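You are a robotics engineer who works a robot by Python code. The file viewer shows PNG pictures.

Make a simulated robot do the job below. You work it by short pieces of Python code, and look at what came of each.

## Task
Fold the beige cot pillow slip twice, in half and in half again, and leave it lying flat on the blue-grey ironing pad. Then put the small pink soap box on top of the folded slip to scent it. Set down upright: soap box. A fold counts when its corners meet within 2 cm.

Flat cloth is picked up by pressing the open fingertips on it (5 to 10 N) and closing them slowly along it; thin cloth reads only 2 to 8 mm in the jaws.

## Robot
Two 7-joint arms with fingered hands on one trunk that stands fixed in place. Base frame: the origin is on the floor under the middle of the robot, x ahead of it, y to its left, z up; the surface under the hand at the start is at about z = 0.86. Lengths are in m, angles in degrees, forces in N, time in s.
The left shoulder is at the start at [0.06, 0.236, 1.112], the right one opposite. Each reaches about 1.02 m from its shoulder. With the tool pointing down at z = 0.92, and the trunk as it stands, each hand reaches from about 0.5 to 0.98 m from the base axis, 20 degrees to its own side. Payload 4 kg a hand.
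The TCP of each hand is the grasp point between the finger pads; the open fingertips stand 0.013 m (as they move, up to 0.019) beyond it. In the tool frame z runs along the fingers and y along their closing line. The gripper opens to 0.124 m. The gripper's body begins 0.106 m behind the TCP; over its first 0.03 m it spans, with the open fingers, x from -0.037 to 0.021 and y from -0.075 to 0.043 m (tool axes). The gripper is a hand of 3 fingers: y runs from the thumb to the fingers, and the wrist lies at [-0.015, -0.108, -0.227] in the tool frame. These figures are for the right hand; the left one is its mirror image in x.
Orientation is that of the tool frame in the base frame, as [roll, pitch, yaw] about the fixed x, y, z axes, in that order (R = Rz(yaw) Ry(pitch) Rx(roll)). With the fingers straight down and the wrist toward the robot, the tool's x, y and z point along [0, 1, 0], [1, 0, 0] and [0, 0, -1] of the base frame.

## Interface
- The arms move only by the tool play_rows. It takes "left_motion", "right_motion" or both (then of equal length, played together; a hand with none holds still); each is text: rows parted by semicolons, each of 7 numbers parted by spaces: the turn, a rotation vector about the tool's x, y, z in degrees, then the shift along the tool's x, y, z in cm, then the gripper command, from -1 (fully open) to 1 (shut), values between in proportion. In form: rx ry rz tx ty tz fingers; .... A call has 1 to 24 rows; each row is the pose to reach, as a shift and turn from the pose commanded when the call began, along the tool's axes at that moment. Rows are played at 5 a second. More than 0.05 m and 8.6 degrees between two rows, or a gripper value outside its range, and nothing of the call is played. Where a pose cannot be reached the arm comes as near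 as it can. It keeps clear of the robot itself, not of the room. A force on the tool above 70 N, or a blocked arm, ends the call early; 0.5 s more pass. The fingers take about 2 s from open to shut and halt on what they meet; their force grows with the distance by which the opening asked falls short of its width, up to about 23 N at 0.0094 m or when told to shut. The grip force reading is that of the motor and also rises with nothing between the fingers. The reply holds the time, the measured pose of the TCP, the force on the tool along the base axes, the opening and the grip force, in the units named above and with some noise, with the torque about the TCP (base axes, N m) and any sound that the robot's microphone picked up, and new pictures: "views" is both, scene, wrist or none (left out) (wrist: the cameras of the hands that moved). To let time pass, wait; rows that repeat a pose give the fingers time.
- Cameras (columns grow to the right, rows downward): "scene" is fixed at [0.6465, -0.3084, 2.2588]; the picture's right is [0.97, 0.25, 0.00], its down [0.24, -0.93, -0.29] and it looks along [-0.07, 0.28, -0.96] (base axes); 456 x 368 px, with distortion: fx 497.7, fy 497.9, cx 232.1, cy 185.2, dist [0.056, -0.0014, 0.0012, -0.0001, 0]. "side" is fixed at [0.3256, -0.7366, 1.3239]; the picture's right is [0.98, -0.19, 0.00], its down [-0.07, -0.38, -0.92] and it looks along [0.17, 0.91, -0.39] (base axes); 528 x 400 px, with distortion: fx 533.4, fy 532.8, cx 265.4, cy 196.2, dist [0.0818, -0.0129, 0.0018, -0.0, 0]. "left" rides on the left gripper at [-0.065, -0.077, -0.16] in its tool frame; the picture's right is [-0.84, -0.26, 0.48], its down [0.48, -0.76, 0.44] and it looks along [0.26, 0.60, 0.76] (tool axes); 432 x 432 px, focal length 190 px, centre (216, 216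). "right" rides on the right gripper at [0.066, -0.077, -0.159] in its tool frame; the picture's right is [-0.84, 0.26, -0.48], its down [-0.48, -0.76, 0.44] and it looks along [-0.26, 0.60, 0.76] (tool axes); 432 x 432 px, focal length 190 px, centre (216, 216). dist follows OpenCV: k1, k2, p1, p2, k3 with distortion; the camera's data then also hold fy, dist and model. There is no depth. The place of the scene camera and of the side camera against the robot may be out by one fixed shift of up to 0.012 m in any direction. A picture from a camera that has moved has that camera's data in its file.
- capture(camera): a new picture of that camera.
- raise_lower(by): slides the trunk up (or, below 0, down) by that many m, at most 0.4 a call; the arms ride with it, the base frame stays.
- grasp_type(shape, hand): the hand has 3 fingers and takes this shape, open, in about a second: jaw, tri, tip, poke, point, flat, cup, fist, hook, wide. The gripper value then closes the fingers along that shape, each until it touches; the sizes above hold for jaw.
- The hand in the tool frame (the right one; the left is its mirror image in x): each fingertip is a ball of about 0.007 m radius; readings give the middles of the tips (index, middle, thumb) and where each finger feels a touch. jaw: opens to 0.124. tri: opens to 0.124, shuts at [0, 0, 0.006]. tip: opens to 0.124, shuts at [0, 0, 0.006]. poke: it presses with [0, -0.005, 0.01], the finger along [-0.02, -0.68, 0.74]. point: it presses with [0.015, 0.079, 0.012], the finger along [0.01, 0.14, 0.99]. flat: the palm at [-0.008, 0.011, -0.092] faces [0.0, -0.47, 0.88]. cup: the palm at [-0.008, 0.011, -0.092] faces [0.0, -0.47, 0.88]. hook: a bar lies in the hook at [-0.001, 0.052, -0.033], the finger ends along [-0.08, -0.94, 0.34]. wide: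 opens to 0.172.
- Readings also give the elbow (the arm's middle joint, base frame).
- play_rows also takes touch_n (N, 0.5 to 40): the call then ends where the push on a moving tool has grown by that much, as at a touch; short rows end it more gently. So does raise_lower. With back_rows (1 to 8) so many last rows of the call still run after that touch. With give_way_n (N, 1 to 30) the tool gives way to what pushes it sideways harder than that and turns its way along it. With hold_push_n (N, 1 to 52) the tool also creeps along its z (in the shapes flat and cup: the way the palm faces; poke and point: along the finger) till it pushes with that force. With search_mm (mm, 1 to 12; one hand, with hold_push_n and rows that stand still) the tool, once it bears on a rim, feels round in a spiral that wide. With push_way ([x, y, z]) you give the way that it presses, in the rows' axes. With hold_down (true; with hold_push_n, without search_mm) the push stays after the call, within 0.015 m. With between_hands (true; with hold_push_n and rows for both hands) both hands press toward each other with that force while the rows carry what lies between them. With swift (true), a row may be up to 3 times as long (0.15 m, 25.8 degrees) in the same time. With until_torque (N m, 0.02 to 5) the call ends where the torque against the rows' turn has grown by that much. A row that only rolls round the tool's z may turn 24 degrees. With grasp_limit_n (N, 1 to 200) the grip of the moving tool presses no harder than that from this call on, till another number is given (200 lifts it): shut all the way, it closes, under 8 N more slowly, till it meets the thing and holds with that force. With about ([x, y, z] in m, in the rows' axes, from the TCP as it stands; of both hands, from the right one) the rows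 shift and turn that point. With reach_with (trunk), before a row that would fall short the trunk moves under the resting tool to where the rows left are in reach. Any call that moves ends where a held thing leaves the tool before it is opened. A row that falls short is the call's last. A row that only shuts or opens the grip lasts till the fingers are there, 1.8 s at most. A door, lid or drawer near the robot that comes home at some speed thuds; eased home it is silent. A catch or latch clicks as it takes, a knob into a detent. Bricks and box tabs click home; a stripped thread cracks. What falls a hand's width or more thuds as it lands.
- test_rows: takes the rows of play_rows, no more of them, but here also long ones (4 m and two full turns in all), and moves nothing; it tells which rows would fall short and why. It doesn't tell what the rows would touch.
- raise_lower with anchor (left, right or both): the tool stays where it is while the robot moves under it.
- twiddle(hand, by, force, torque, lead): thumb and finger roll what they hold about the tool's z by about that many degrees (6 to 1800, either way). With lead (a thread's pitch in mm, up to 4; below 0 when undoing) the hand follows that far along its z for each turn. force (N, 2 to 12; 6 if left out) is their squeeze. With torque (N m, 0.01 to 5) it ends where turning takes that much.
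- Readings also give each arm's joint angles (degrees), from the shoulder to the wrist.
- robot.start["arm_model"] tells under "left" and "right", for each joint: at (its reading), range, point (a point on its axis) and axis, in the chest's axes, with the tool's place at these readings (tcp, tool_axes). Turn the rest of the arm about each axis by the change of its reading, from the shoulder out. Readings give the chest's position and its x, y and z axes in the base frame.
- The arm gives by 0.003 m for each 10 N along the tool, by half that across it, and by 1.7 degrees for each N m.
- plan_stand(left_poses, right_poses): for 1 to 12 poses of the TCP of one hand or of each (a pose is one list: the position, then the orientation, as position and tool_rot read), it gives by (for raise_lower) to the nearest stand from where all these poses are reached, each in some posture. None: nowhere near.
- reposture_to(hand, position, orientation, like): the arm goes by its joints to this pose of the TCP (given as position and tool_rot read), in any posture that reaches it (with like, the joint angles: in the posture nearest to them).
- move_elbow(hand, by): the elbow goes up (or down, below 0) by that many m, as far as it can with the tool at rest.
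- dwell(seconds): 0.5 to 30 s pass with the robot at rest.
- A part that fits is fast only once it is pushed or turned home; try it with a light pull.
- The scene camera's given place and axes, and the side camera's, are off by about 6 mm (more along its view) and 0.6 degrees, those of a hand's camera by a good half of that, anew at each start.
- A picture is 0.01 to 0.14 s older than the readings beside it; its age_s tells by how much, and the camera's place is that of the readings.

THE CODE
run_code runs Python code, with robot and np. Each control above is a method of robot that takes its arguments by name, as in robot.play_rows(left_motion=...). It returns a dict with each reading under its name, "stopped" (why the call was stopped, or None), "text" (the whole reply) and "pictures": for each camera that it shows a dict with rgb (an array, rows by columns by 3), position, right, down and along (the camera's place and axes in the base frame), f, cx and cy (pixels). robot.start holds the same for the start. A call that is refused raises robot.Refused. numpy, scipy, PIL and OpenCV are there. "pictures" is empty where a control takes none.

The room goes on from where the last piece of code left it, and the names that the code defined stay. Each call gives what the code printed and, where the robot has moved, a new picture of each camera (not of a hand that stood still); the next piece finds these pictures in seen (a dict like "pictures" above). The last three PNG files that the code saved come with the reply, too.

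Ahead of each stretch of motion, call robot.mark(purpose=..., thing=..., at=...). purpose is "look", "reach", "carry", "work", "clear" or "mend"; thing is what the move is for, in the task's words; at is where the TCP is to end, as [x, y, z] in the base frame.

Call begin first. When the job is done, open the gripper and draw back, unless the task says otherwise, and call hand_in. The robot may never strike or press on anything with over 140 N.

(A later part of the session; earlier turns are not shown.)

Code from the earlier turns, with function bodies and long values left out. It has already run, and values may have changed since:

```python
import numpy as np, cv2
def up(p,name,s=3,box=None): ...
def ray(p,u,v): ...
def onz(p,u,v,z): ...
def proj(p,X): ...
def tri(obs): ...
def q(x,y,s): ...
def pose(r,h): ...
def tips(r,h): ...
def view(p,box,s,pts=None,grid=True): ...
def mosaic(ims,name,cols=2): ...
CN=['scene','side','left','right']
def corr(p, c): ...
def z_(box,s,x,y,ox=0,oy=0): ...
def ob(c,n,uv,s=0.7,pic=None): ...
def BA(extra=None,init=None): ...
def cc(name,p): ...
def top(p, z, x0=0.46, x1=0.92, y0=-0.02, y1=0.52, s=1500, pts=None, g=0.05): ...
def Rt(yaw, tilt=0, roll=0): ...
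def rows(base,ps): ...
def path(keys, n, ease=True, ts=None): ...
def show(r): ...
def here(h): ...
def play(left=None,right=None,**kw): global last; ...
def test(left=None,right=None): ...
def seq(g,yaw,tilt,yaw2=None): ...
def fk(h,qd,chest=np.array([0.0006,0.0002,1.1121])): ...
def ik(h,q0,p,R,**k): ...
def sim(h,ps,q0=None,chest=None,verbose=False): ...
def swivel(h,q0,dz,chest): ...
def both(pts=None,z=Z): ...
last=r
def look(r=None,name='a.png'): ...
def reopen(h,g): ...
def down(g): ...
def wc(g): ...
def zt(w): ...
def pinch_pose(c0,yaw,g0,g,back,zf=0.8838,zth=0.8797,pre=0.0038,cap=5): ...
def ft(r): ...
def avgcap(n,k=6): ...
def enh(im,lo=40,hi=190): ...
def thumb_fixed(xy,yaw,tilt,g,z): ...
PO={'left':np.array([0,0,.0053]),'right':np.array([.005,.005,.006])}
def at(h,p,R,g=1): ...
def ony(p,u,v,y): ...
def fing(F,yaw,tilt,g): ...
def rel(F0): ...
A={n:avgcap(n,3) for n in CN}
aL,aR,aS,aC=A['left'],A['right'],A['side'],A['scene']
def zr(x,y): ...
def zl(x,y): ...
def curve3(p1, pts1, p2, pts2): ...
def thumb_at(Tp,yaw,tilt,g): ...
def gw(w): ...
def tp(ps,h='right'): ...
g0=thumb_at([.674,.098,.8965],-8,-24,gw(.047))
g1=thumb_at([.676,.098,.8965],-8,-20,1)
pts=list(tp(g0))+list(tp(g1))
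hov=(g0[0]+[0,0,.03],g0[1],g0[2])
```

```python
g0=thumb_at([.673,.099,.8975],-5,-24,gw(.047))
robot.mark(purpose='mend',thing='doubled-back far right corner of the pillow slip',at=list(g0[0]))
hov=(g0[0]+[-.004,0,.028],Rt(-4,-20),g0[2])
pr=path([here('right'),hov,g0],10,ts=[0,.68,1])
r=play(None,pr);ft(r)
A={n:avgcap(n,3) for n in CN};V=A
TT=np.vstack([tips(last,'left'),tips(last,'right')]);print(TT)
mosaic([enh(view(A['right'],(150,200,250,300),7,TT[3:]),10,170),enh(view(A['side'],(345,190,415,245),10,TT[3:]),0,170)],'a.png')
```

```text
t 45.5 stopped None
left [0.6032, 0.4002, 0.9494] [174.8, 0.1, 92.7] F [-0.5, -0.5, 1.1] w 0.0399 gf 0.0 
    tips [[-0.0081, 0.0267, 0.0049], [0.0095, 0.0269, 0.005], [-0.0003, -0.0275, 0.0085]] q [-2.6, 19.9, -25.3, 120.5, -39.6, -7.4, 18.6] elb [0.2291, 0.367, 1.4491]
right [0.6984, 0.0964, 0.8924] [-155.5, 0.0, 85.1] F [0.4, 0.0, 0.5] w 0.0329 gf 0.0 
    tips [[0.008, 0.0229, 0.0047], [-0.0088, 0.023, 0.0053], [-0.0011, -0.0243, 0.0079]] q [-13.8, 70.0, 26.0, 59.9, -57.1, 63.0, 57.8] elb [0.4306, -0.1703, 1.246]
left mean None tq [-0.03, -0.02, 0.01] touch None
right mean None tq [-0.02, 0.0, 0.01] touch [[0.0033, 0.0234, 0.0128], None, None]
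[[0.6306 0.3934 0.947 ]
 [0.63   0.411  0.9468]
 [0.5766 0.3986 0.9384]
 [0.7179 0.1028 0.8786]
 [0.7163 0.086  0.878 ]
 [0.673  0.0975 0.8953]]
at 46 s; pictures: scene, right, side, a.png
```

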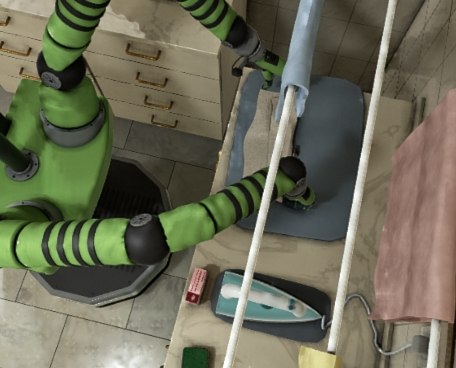

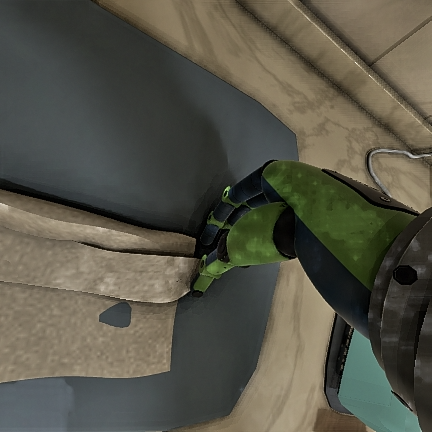

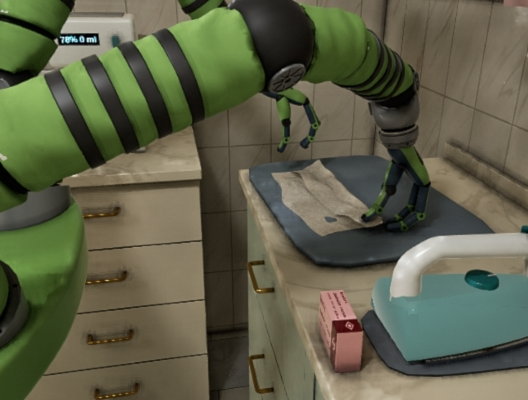

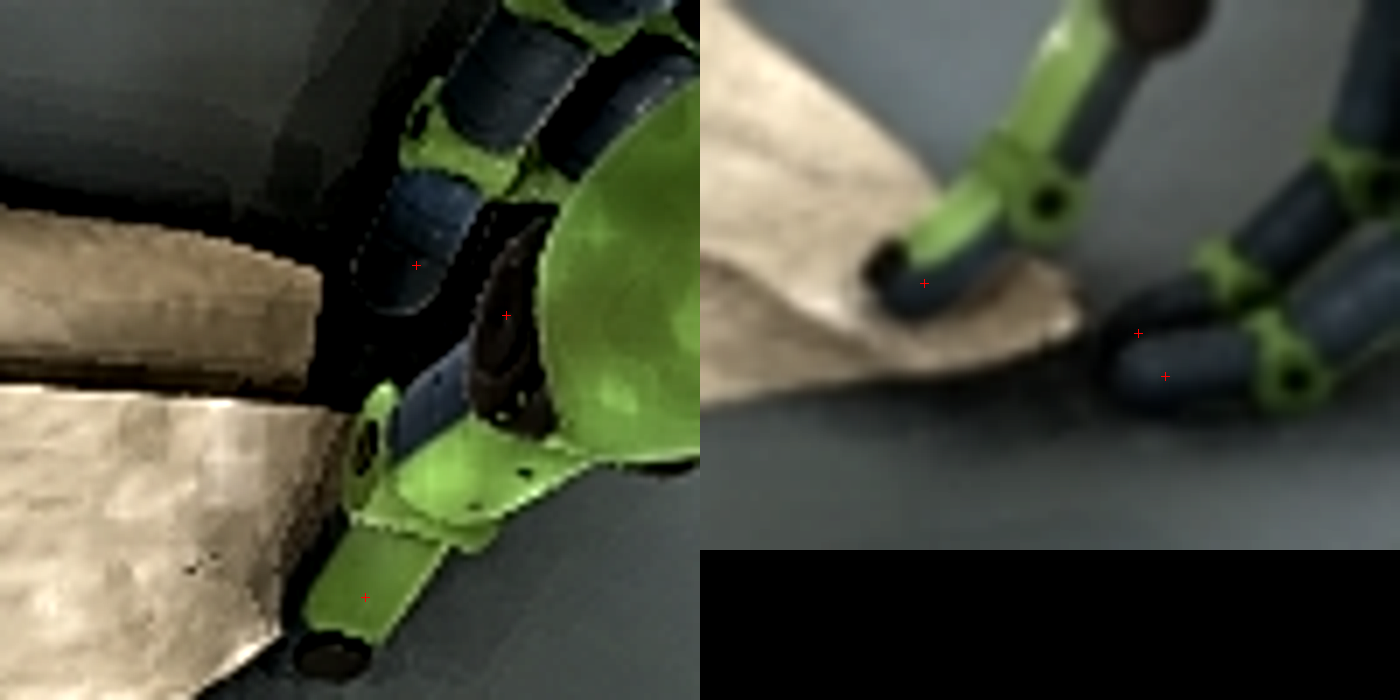

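```python
robot.mark(purpose='mend',thing='grip the far right corner of the pillow slip by its edge',at=[0.684,0.097,0.895])
ws=[.042,.037,.032,.027,.022,.018,.0145,.0145,.0145]
pr=[thumb_at([.673+.002*k/8,.099,z],-5,t,gw(w)) for k,(w,z,t) in enumerate(zip(ws,[.8965,.895,.894,.8935,.8935,.894,.894,.894,.894],[-24,-24,-24,-23,-22,-21,-20,-20,-20]))]
r=play(None,pr);ft(r)
A={n:avgcap(n,3) for n in CN};V=A
TT=np.vstack([tips(last,'left'),tips(last,'right')]);print(TT)
mosaic([enh(view(A['right'],(150,200,250,300),7,TT[3:]),10,170),enh(view(A['side'],(345,190,415,245),10,TT[3:]),0,170)],'a.png')
```

```text
t 47.9 stopped None
left [0.6032, 0.4002, 0.9493] [174.8, 0.1, 92.7] F [0.1, -0.1, 0.5] w 0.0399 gf 0.0 
    tips [[-0.0081, 0.0267, 0.0049], [0.0095, 0.0269, 0.005], [-0.0003, -0.0275, 0.0085]] q [-2.5, 19.9, -25.2, 120.5, -39.6, -7.4, 18.6] elb [0.2274, 0.3655, 1.4475]
right [0.6841, 0.0987, 0.8965] [-159.6, 0.1, 85.2] F [0.1, 0.2, 0.7] w 0.0018 gf 23.2 
    tips [[0.0079, 0.009, 0.0037], [-0.0091, 0.0081, 0.0038], [0.0001, -0.0056, 0.0075]] q [-14.8, 65.5, 23.7, 69.0, -60.4, 57.7, 64.8] elb [0.4211, -0.1747, 1.2738]
left mean None tq [-0.03, -0.03, 0.0] touch None
right mean None tq [-0.01, 0.06, 0.01] touch None
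[[0.6306 0.3934 0.9469]
 [0.63   0.411  0.9467]
 [0.5766 0.3986 0.9383]
 [0.6919 0.106  0.8899]
 [0.6896 0.0891 0.8901]
 [0.6763 0.0994 0.8914]]
at 48 s; pictures: scene, right, side, a.png
```

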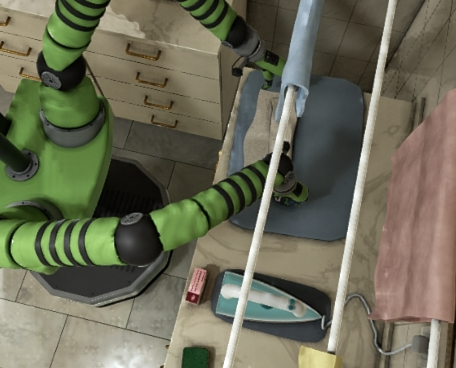

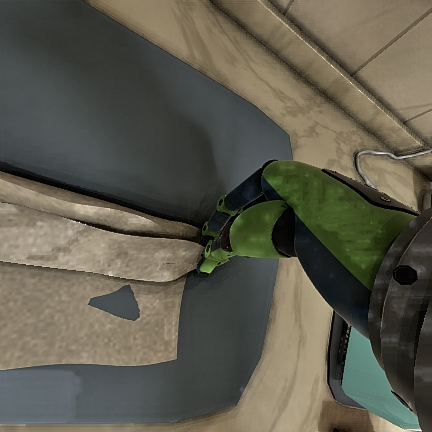

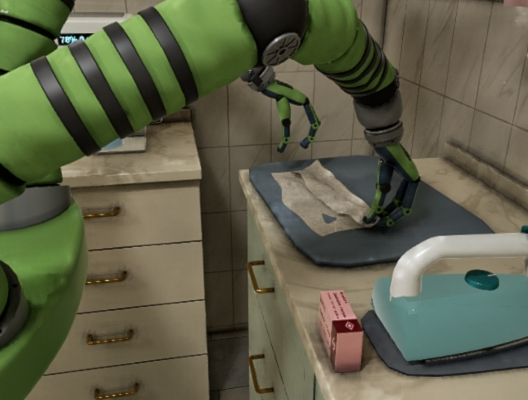

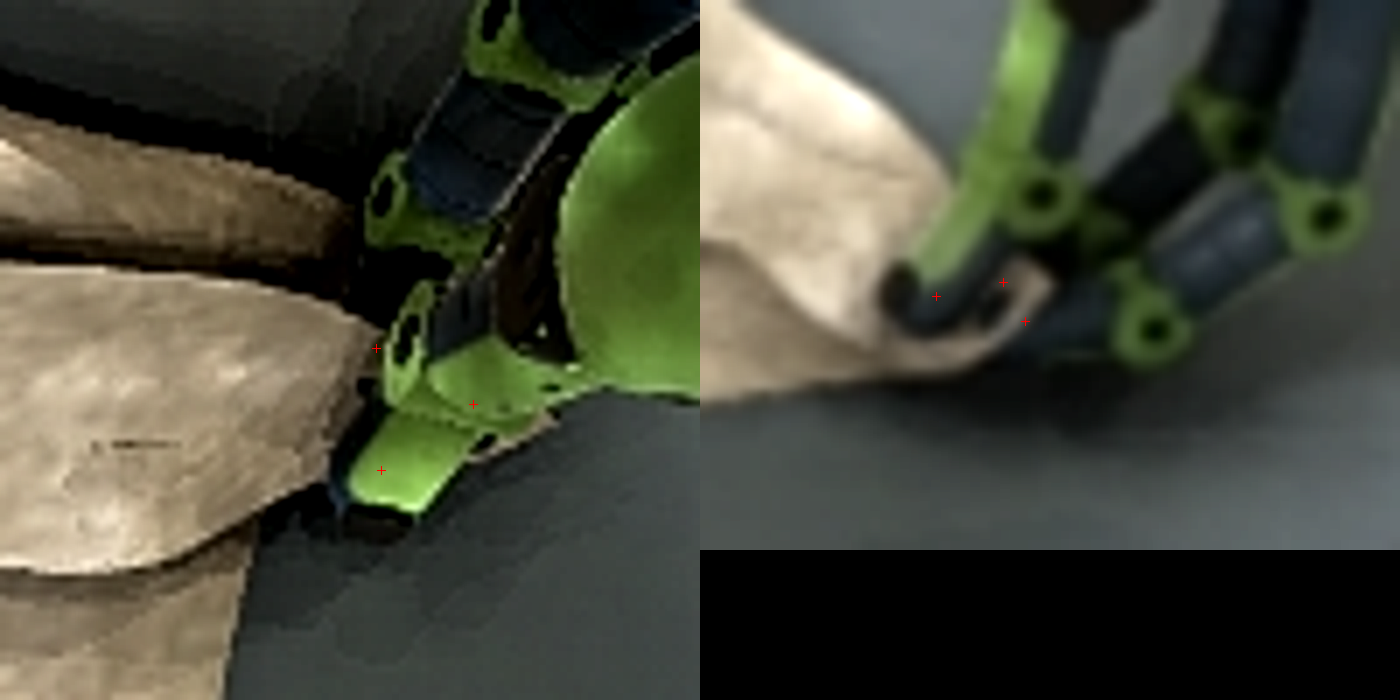

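```python
PO['right']=np.array([0,.001,.0055])
robot.mark(purpose='mend',thing='turn the doubled strip of the pillow slip forward',at=[0.63,0.095,0.935])
pr=path([here('right'),at('right',[.668,.096,.918],Rt(-3,-3)),at('right',[.630,.094,.930],Rt(0,20))],9,ts=[0,.45,1])
r=play(None,pr);ft(r)
A={n:avgcap(n,2) for n in CN};V=A
TT=np.vstack([tips(last,'left'),tips(last,'right')]);print(TT)
enh(view(A['side'],(265,130,415,250),8),0,190).save('a.png')
mosaic([view(V['left'],(170,100,432,380),2.5),view(V['right'],(0,100,262,380),2.5)],'b.png')
enh(top(A['scene'],.88,.52,.76,.04,.48,3000,list(TT),.02),10,190).save('c.png')
```

```text
t 50.3 stopped None
left [0.6033, 0.4002, 0.9493] [174.8, 0.1, 92.7] F [0.2, -0.5, 0.2] w 0.0399 gf 0.0 
    tips [[-0.0081, 0.0267, 0.0049], [0.0095, 0.0269, 0.005], [-0.0003, -0.0275, 0.0085]] q [-2.5, 19.9, -25.1, 120.4, -39.7, -7.3, 18.7] elb [0.228, 0.3673, 1.4491]
right [0.627, 0.0941, 0.9354] [160.5, 0.2, 90.0] F [-0.1, -0.5, -0.3] w 0.0018 gf 22.7 
    tips [[0.0091, 0.0084, 0.0049], [-0.0086, 0.0075, 0.0034], [-0.0001, -0.0044, 0.0072]] q [-31.6, 49.2, 7.0, 111.4, -118.6, 51.8, 133.1] elb [0.3335, -0.1494, 1.388]
left mean None tq [-0.02, 0.02, -0.01] touch None
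right mean None tq [0.0, 0.06, -0.01] touch None
[[0.6307 0.3934 0.9469]
 [0.6301 0.411  0.9467]
 [0.5767 0.3986 0.9383]
 [0.6366 0.1032 0.9336]
 [0.6352 0.0855 0.9347]
 [0.6253 0.094  0.9271]]
at 50 s; pictures: scene, right, side, a.png, b.png, c.png
```

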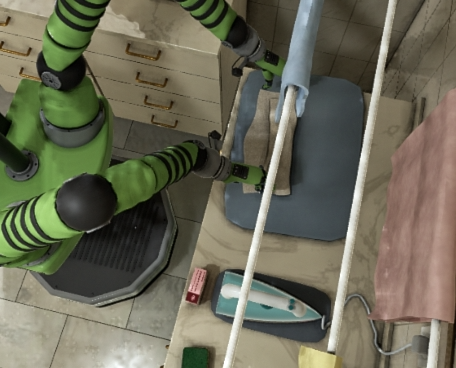

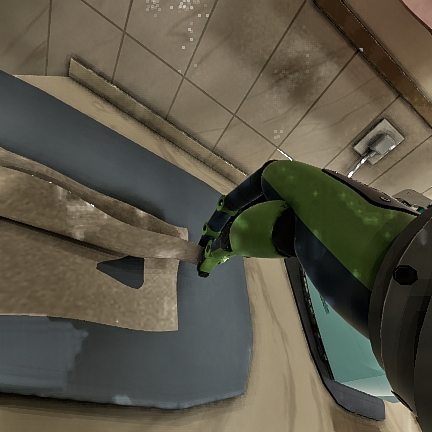

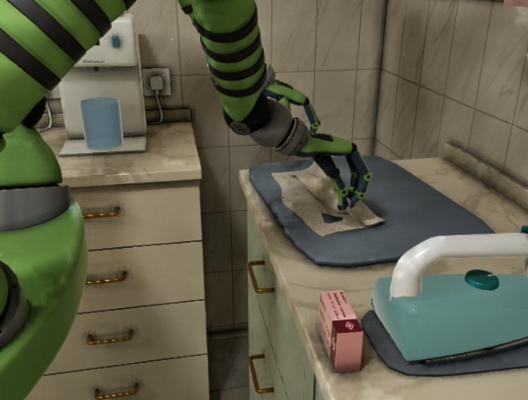

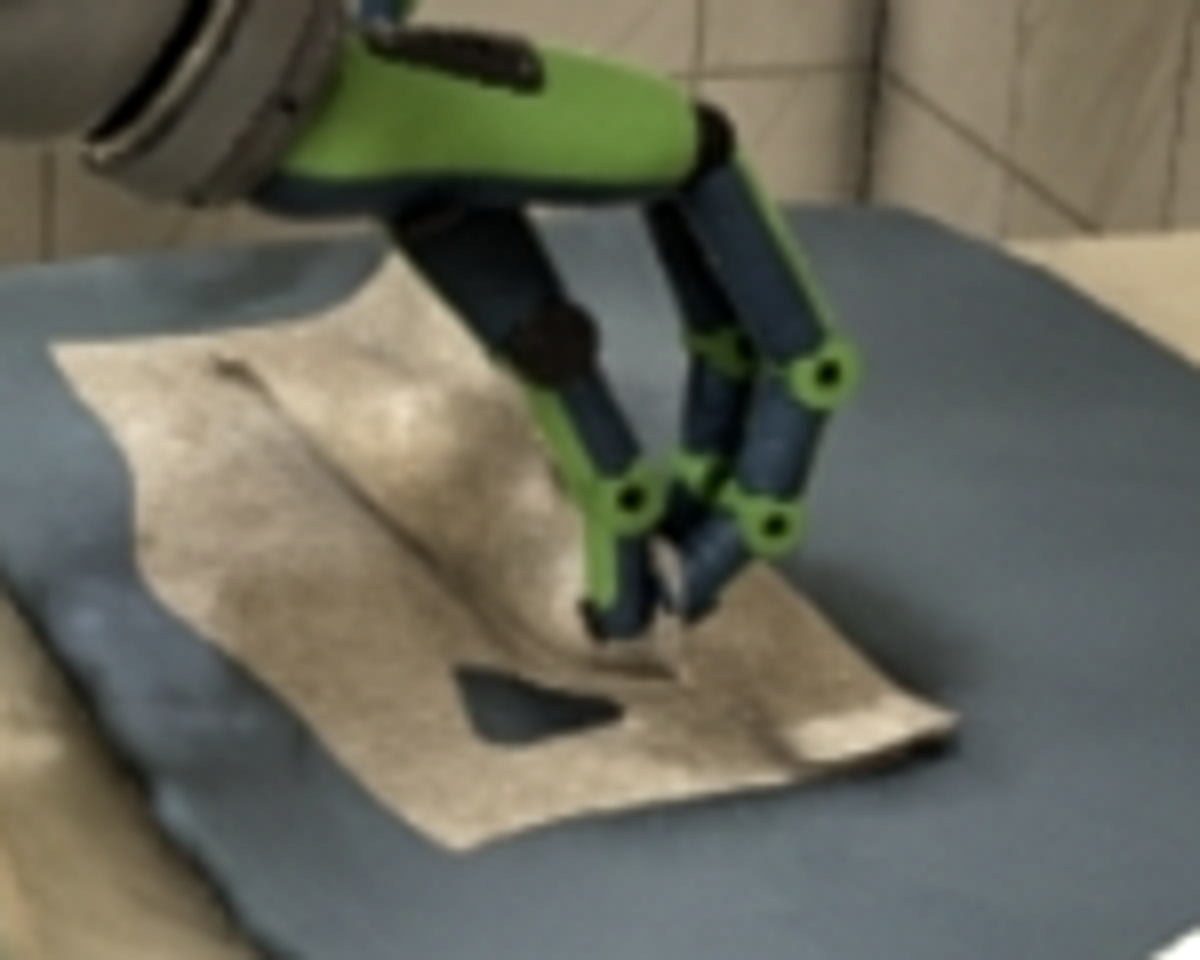

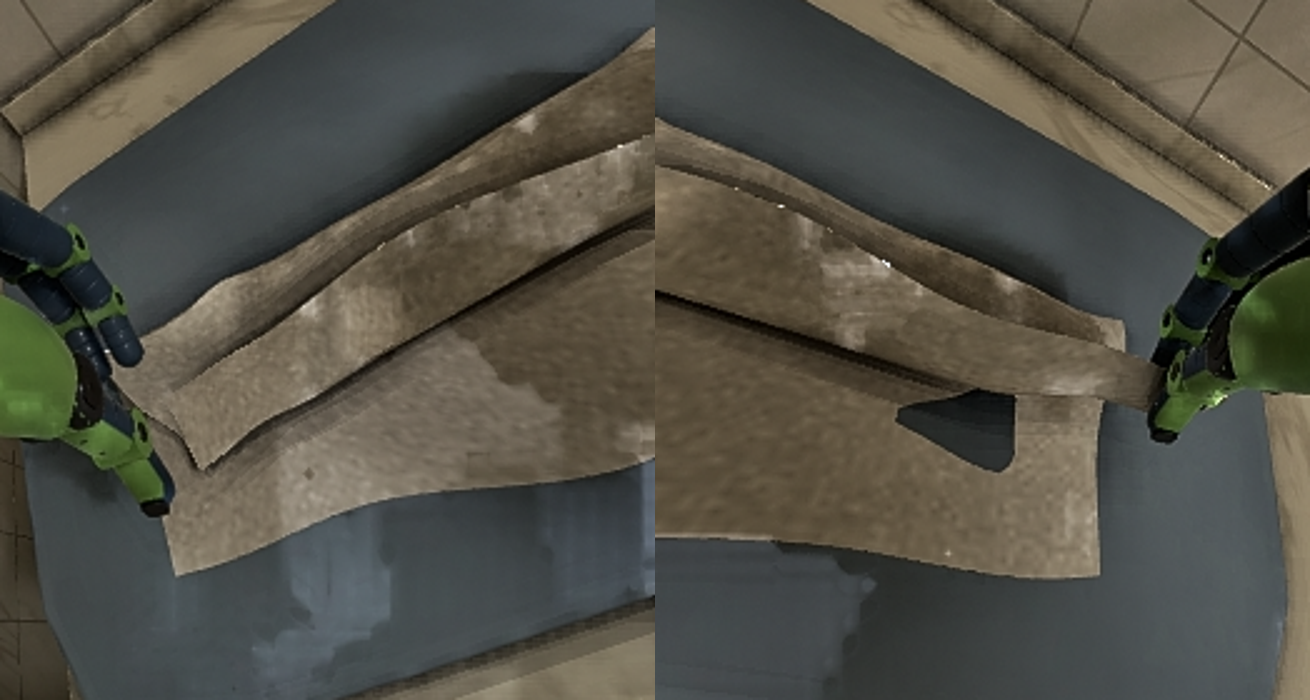

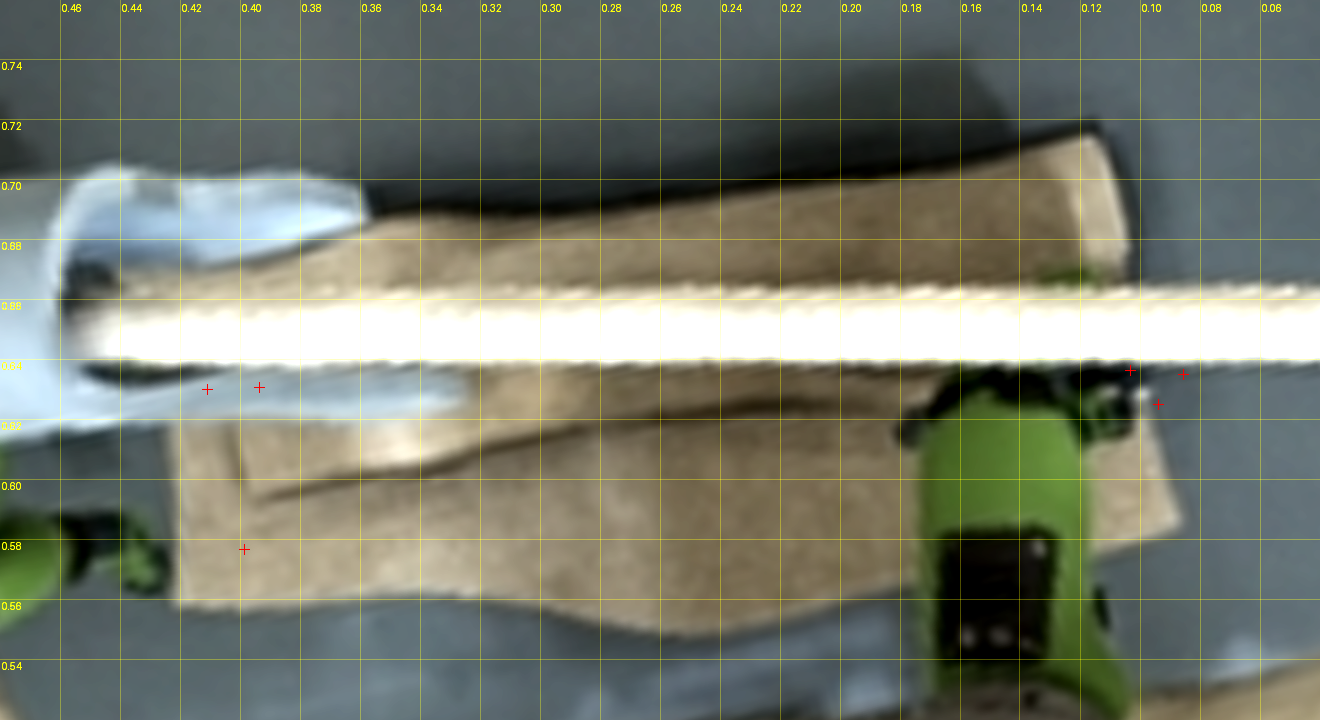

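```python
A={n:avgcap(n,4) for n in CN}
aL,aR,aS,aC=A['left'],A['right'],A['side'],A['scene']
enh(view(aL,(210,130,432,310),6),10,190).save('a.png')
enh(view(aR,(0,140,222,300),6),10,170).save('b.png')
enh(view(aS,(280,155,370,225),14),20,210).save('c.png')
```

```text
at 50 s; pictures: a.png, b.png, c.png
```

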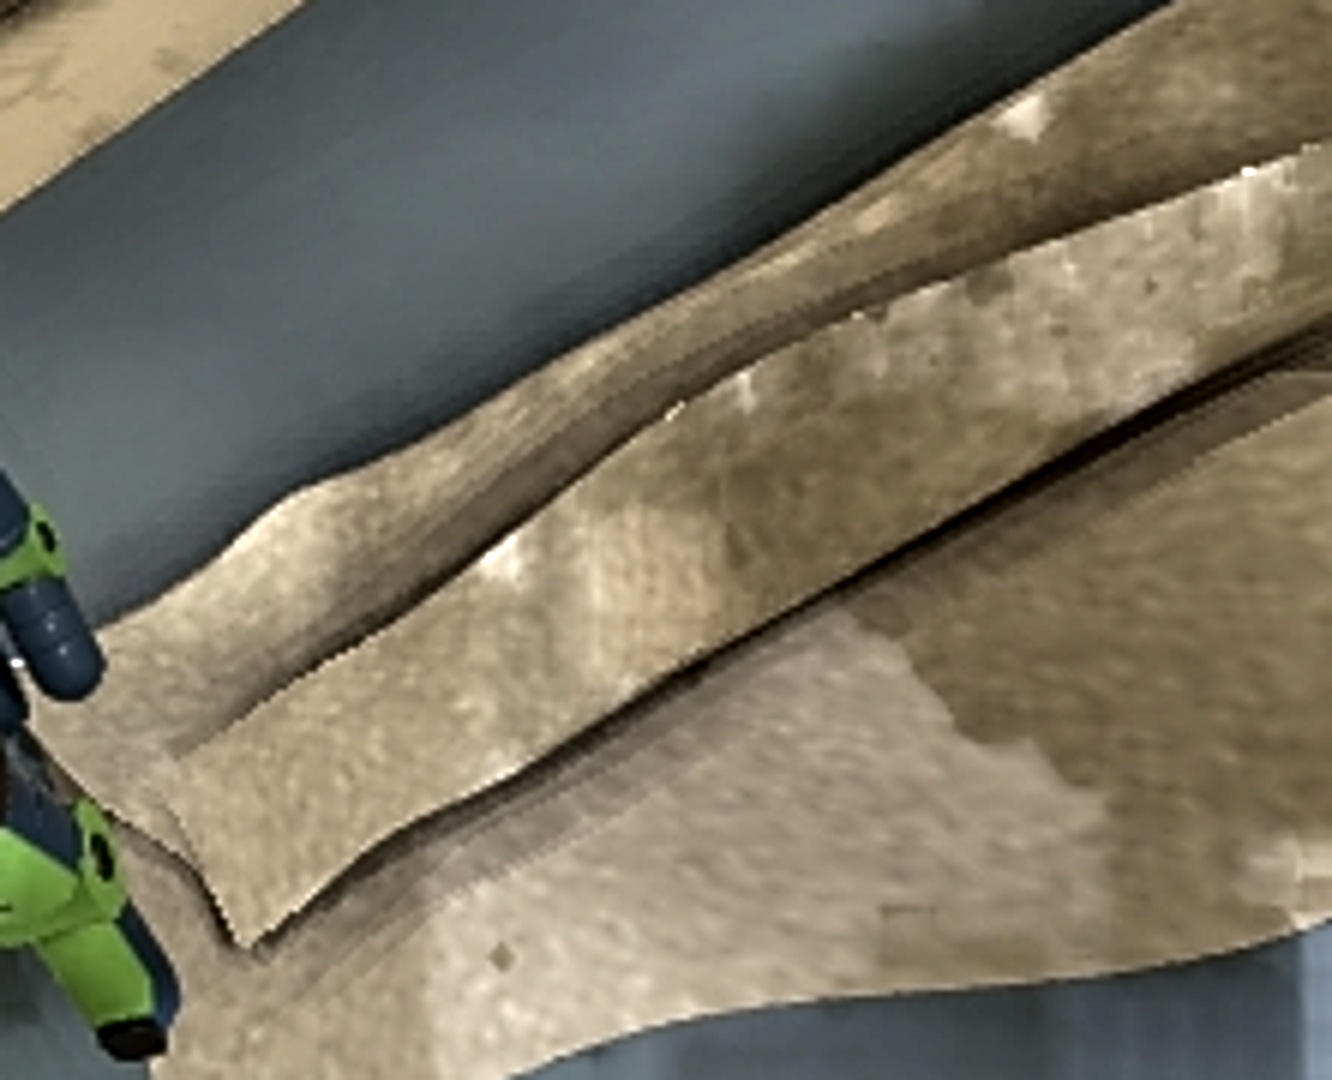

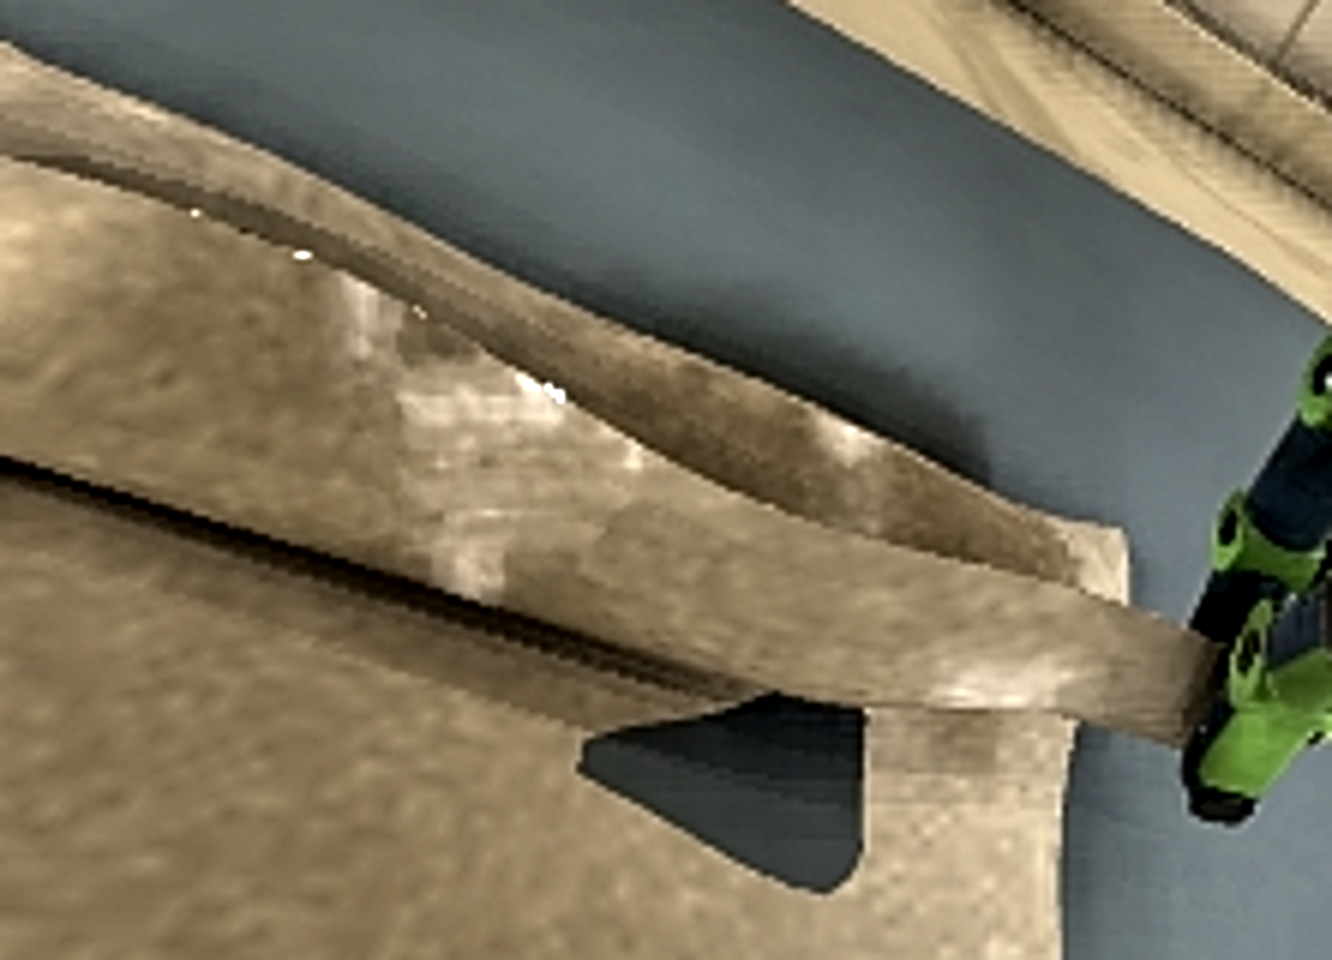

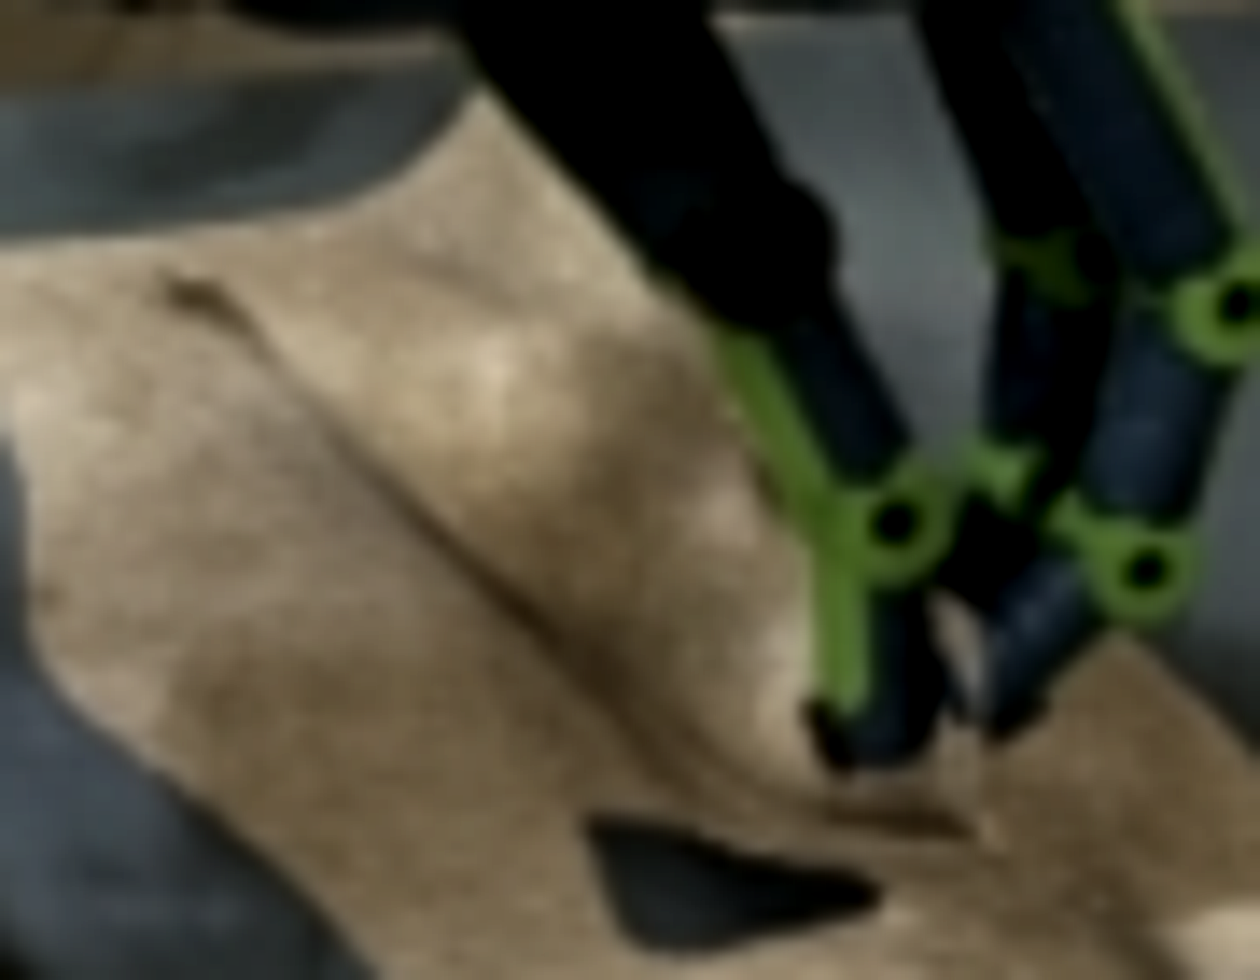

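```python
zl=lambda x,y:z_((210,130),6,x,y)
cre=[(245,950),(400,830),(520,770),(700,660),(900,545),(1100,432),(1320,322)]
sc_c=np.array([[.593,.396],[.603,.36],[.606,.335],[.612,.315],[.62,.28],[.627,.22],[.628,.19]])
CR=[]
for uv in cre:
    zs=np.arange(.87,.90,.0005);Xs=np.array([onz(aL,*zl(*uv),z) for z in zs])
    e=Xs[:,0]-np.interp(Xs[:,1],sc_c[::-1,1],sc_c[::-1,0]);CR.append(Xs[np.abs(e).argmin()])
CR=np.array(CR);print(CR)
t=np.linspace(0,6,200);CRd=np.stack([np.interp(t,range(7),CR[:,k]) for k in range(3)],1)
for uv in[(175,762),(300,675),(420,600),(560,495),(680,408),(860,315),(1060,238)]:
    zs=np.arange(.875,.93,.001);Xs=np.array([onz(aL,*zl(*uv),z) for z in zs])
    d=np.linalg.norm(Xs[:,None]-CRd[None],axis=2).min(1)
    print(uv,[(Xs[i].round(3).tolist(),round(d[i],3)) for i in(5,15,25,35)])
```

```text
[[0.5931 0.397  0.8805]
 [0.603  0.3593 0.8835]
 [0.6061 0.3343 0.8815]
 [0.6164 0.2957 0.8735]
 [0.623  0.2555 0.8725]
 [0.6271 0.2196 0.875 ]
 [0.6281 0.1863 0.879 ]]
(175, 762) [([0.637, 0.401, 0.88], np.float64(0.044)), ([0.632, 0.397, 0.89], np.float64(0.039)), ([0.627, 0.394, 0.9], np.float64(0.037)), ([0.621, 0.391, 0.91], np.float64(0.038))]
(300, 675) [([0.645, 0.367, 0.88], np.float64(0.043)), ([0.639, 0.365, 0.89], np.float64(0.037)), ([0.633, 0.364, 0.9], np.float64(0.035)), ([0.627, 0.362, 0.91], np.float64(0.036))]
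(420, 600) [([0.65, 0.337, 0.88], np.float64(0.043)), ([0.644, 0.337, 0.89], np.float64(0.038)), ([0.638, 0.336, 0.9], np.float64(0.037)), ([0.632, 0.336, 0.91], np.float64(0.038))]
(560, 495) [([0.659, 0.302, 0.88], np.float64(0.043)), ([0.653, 0.303, 0.89], np.float64(0.04)), ([0.646, 0.304, 0.9], np.float64(0.04)), ([0.64, 0.305, 0.91], np.float64(0.043))]
(680, 408) [([0.666, 0.272, 0.88], np.float64(0.046)), ([0.659, 0.275, 0.89], np.float64(0.043)), ([0.653, 0.277, 0.9], np.float64(0.043)), ([0.646, 0.28, 0.91], np.float64(0.046))]
(860, 315) [([0.668, 0.235, 0.88], np.float64(0.043)), ([0.661, 0.239, 0.89], np.float64(0.04)), ([0.654, 0.244, 0.9], np.float64(0.04)), ([0.648, 0.248, 0.91], np.float64(0.044))]
(1060, 238) [([0.664, 0.201, 0.88], np.float64(0.037)), ([0.658, 0.207, 0.89], np.float64(0.033)), ([0.651, 0.213, 0.9], np.float64(0.034)), ([0.645, 0.218, 0.91], np.float64(0.039))]
at 50 s; pictures: none, as the robot has not moved
```

```python
robot.mark(purpose='mend',thing='lay the far right corner on the near right corner',at=[0.595,0.095,0.915])
pr=path([here('right'),at('right',[.597,.096,.912],Rt(2,42))],6)
r=play(None,pr);ft(r)
def std(z=.88):
    global A,V,TT,aL,aR,aS,aC
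    A={n:avgcap(n,2) for n in CN};V=A;aL,aR,aS,aC=A['left'],A['right'],A['side'],A['scene']
    TT=np.vstack([tips(last,'left'),tips(last,'right')]);print(TT)
    enh(view(A['side'],(265,130,415,250),7),0,200).save('a.png')
    mosaic([enh(view(V['left'],(170,100,432,380),2.6),10,190),enh(view(V['right'],(0,100,262,380),2.6),10,170)],'b.png')
    enh(top(A['scene'],z,.52,.76,.04,.48,3000,list(TT),.02),10,190).save('c.png')
std()
```

```text
t 52.1 stopped None
left [0.6032, 0.4002, 0.9493] [174.8, 0.1, 92.7] F [0.4, -0.1, 0.2] w 0.0399 gf 0.0 
    tips [[-0.0081, 0.0267, 0.0049], [0.0095, 0.0269, 0.005], [-0.0003, -0.0275, 0.0085]] q [-2.5, 19.9, -25.1, 120.4, -39.6, -7.3, 18.7] elb [0.228, 0.3673, 1.4491]
right [0.5922, 0.0959, 0.9162] [138.5, -0.3, 92.3] F [0.3, 0.6, -0.3] w 0.0016 gf 22.6 
    tips [[0.0091, 0.0084, 0.0049], [-0.0086, 0.0075, 0.0034], [-0.0005, -0.0051, 0.007]] q [-36.3, 58.2, 4.2, 122.7, -139.4, 81.5, 157.7] elb [0.3456, -0.0938, 1.3497]
left mean None tq [0.04, 0.01, -0.04] touch None
right mean None tq [0.02, -0.01, -0.01] touch None
[[0.6306 0.3934 0.9469]
 [0.63   0.411  0.9467]
 [0.5766 0.3986 0.9383]
 [0.6014 0.1054 0.9181]
 [0.6004 0.0876 0.9186]
 [0.593  0.0955 0.9076]]
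at 52 s; pictures: scene, right, side, a.png, b.png, c.png
```

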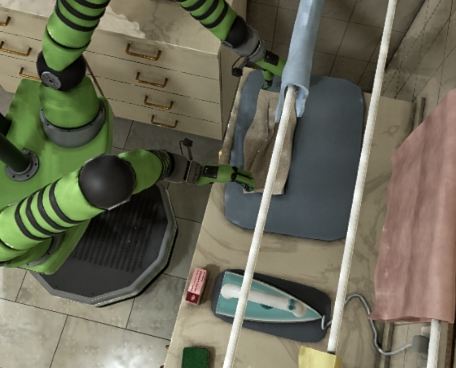

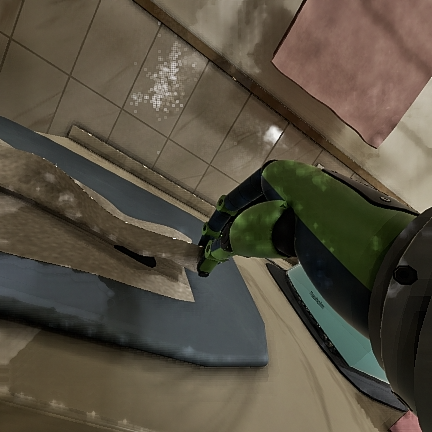

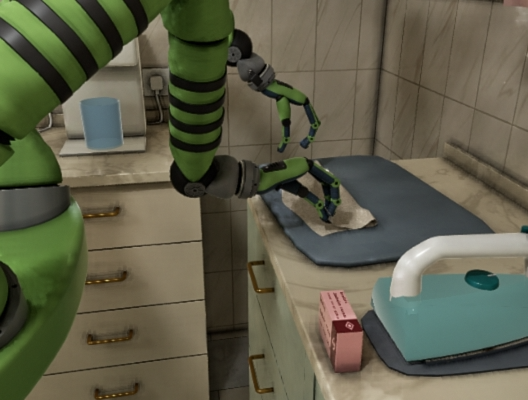

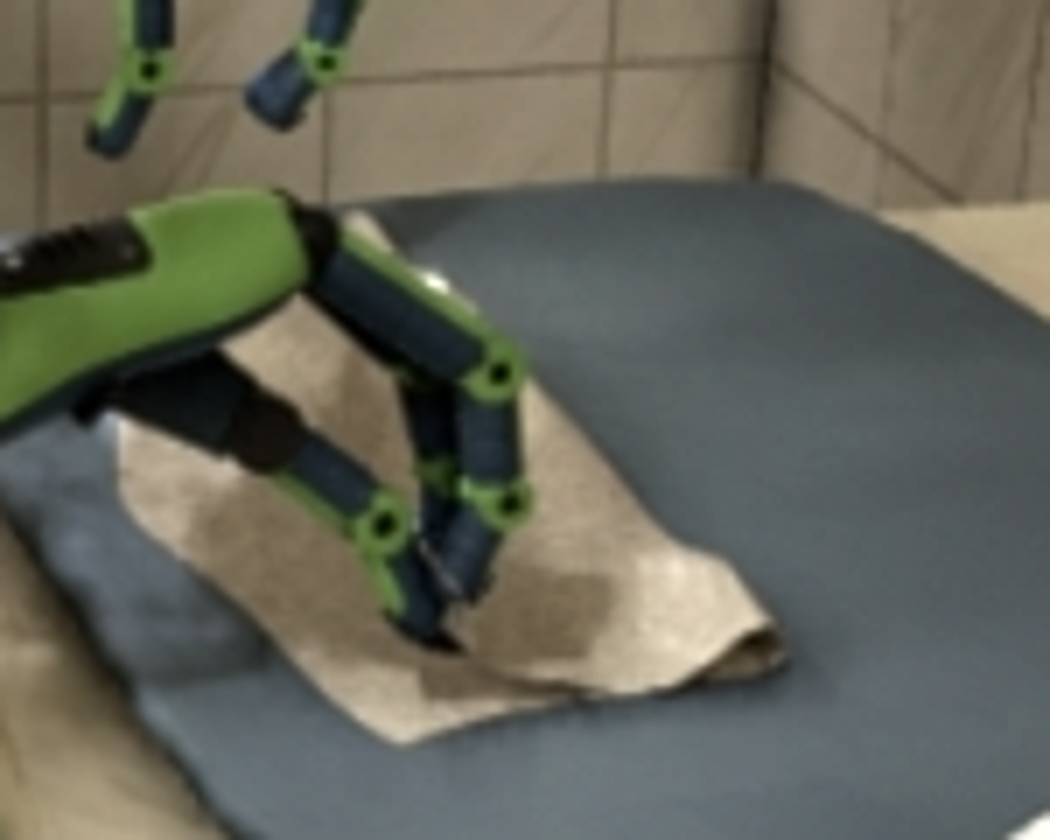

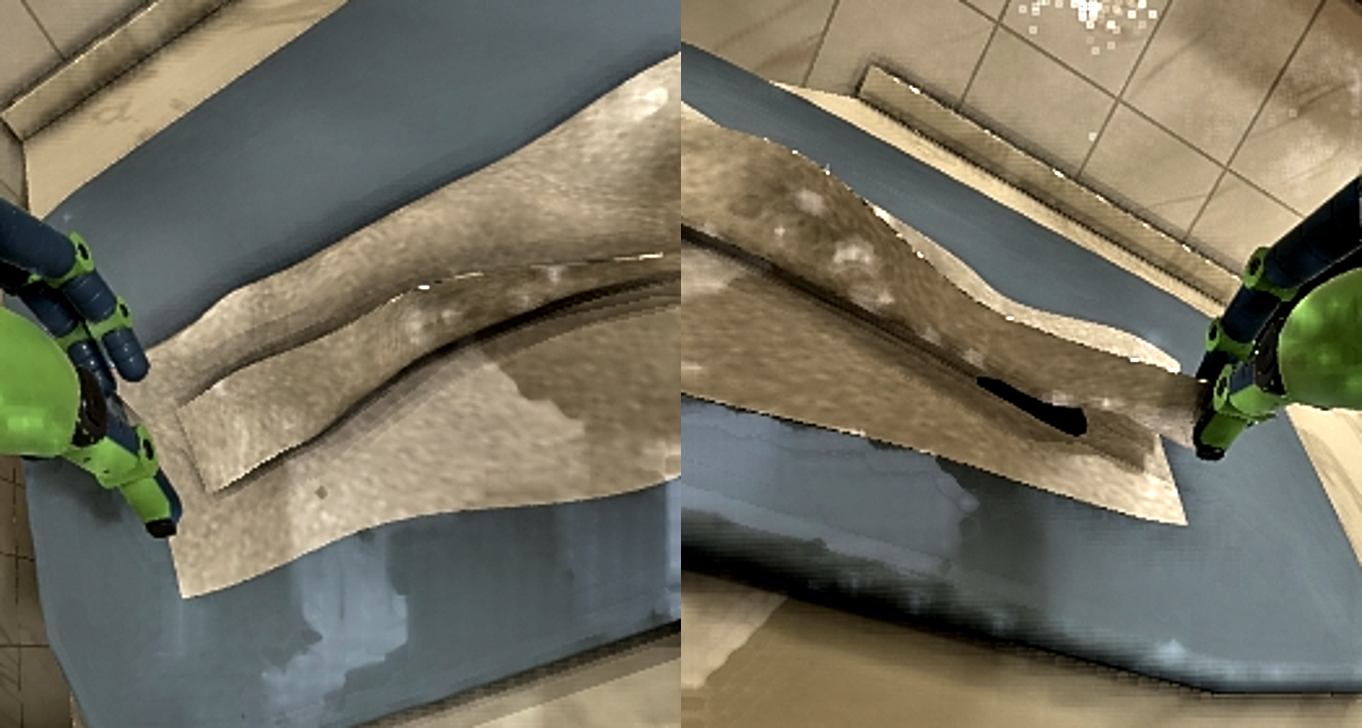

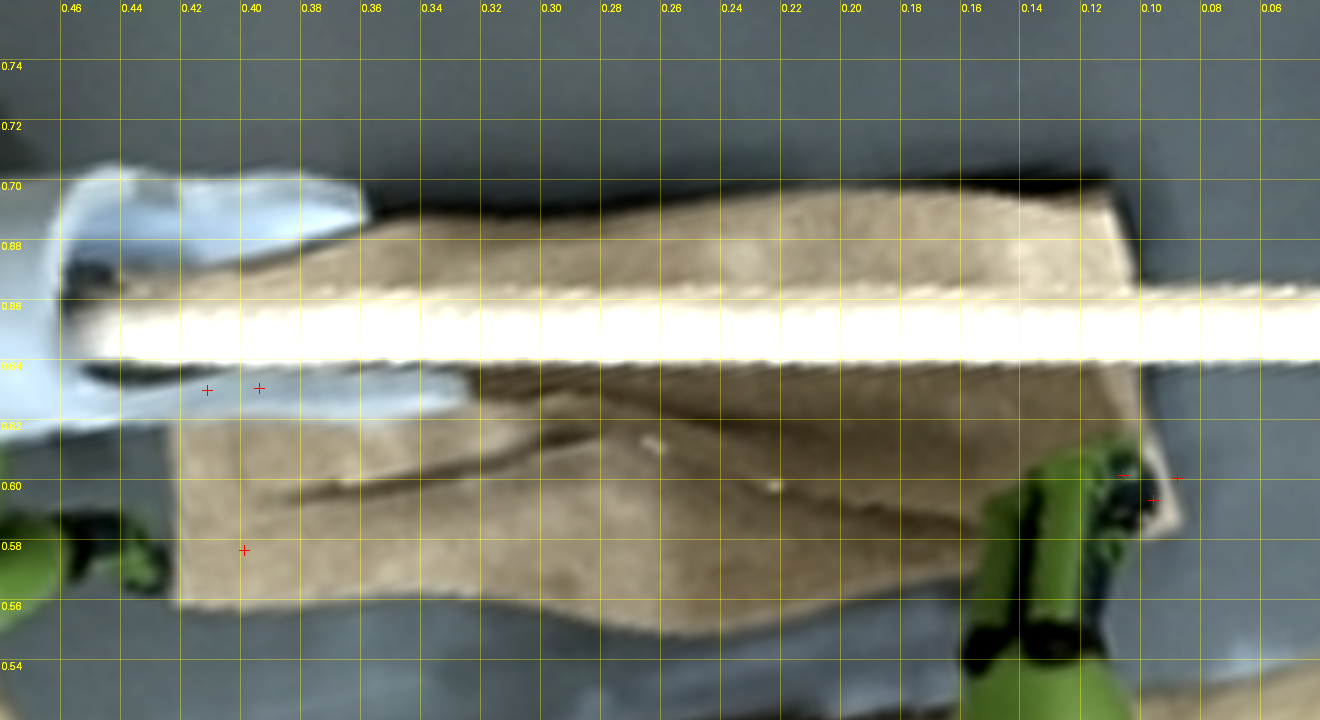

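```python
enh(view(aL,(210,130,432,310),6),10,190).save('a.png')
enh(view(aR,(0,110,222,310),6),10,170).save('b.png')
enh(view(aC,(250,85,305,165),14),20,210).save('c.png')
print(aL['position'],aR['position'])
```

```text
[0.5154 0.3294 1.1042] [0.4227 0.1534 0.9857]
at 52 s; pictures: a.png, b.png, c.png
```

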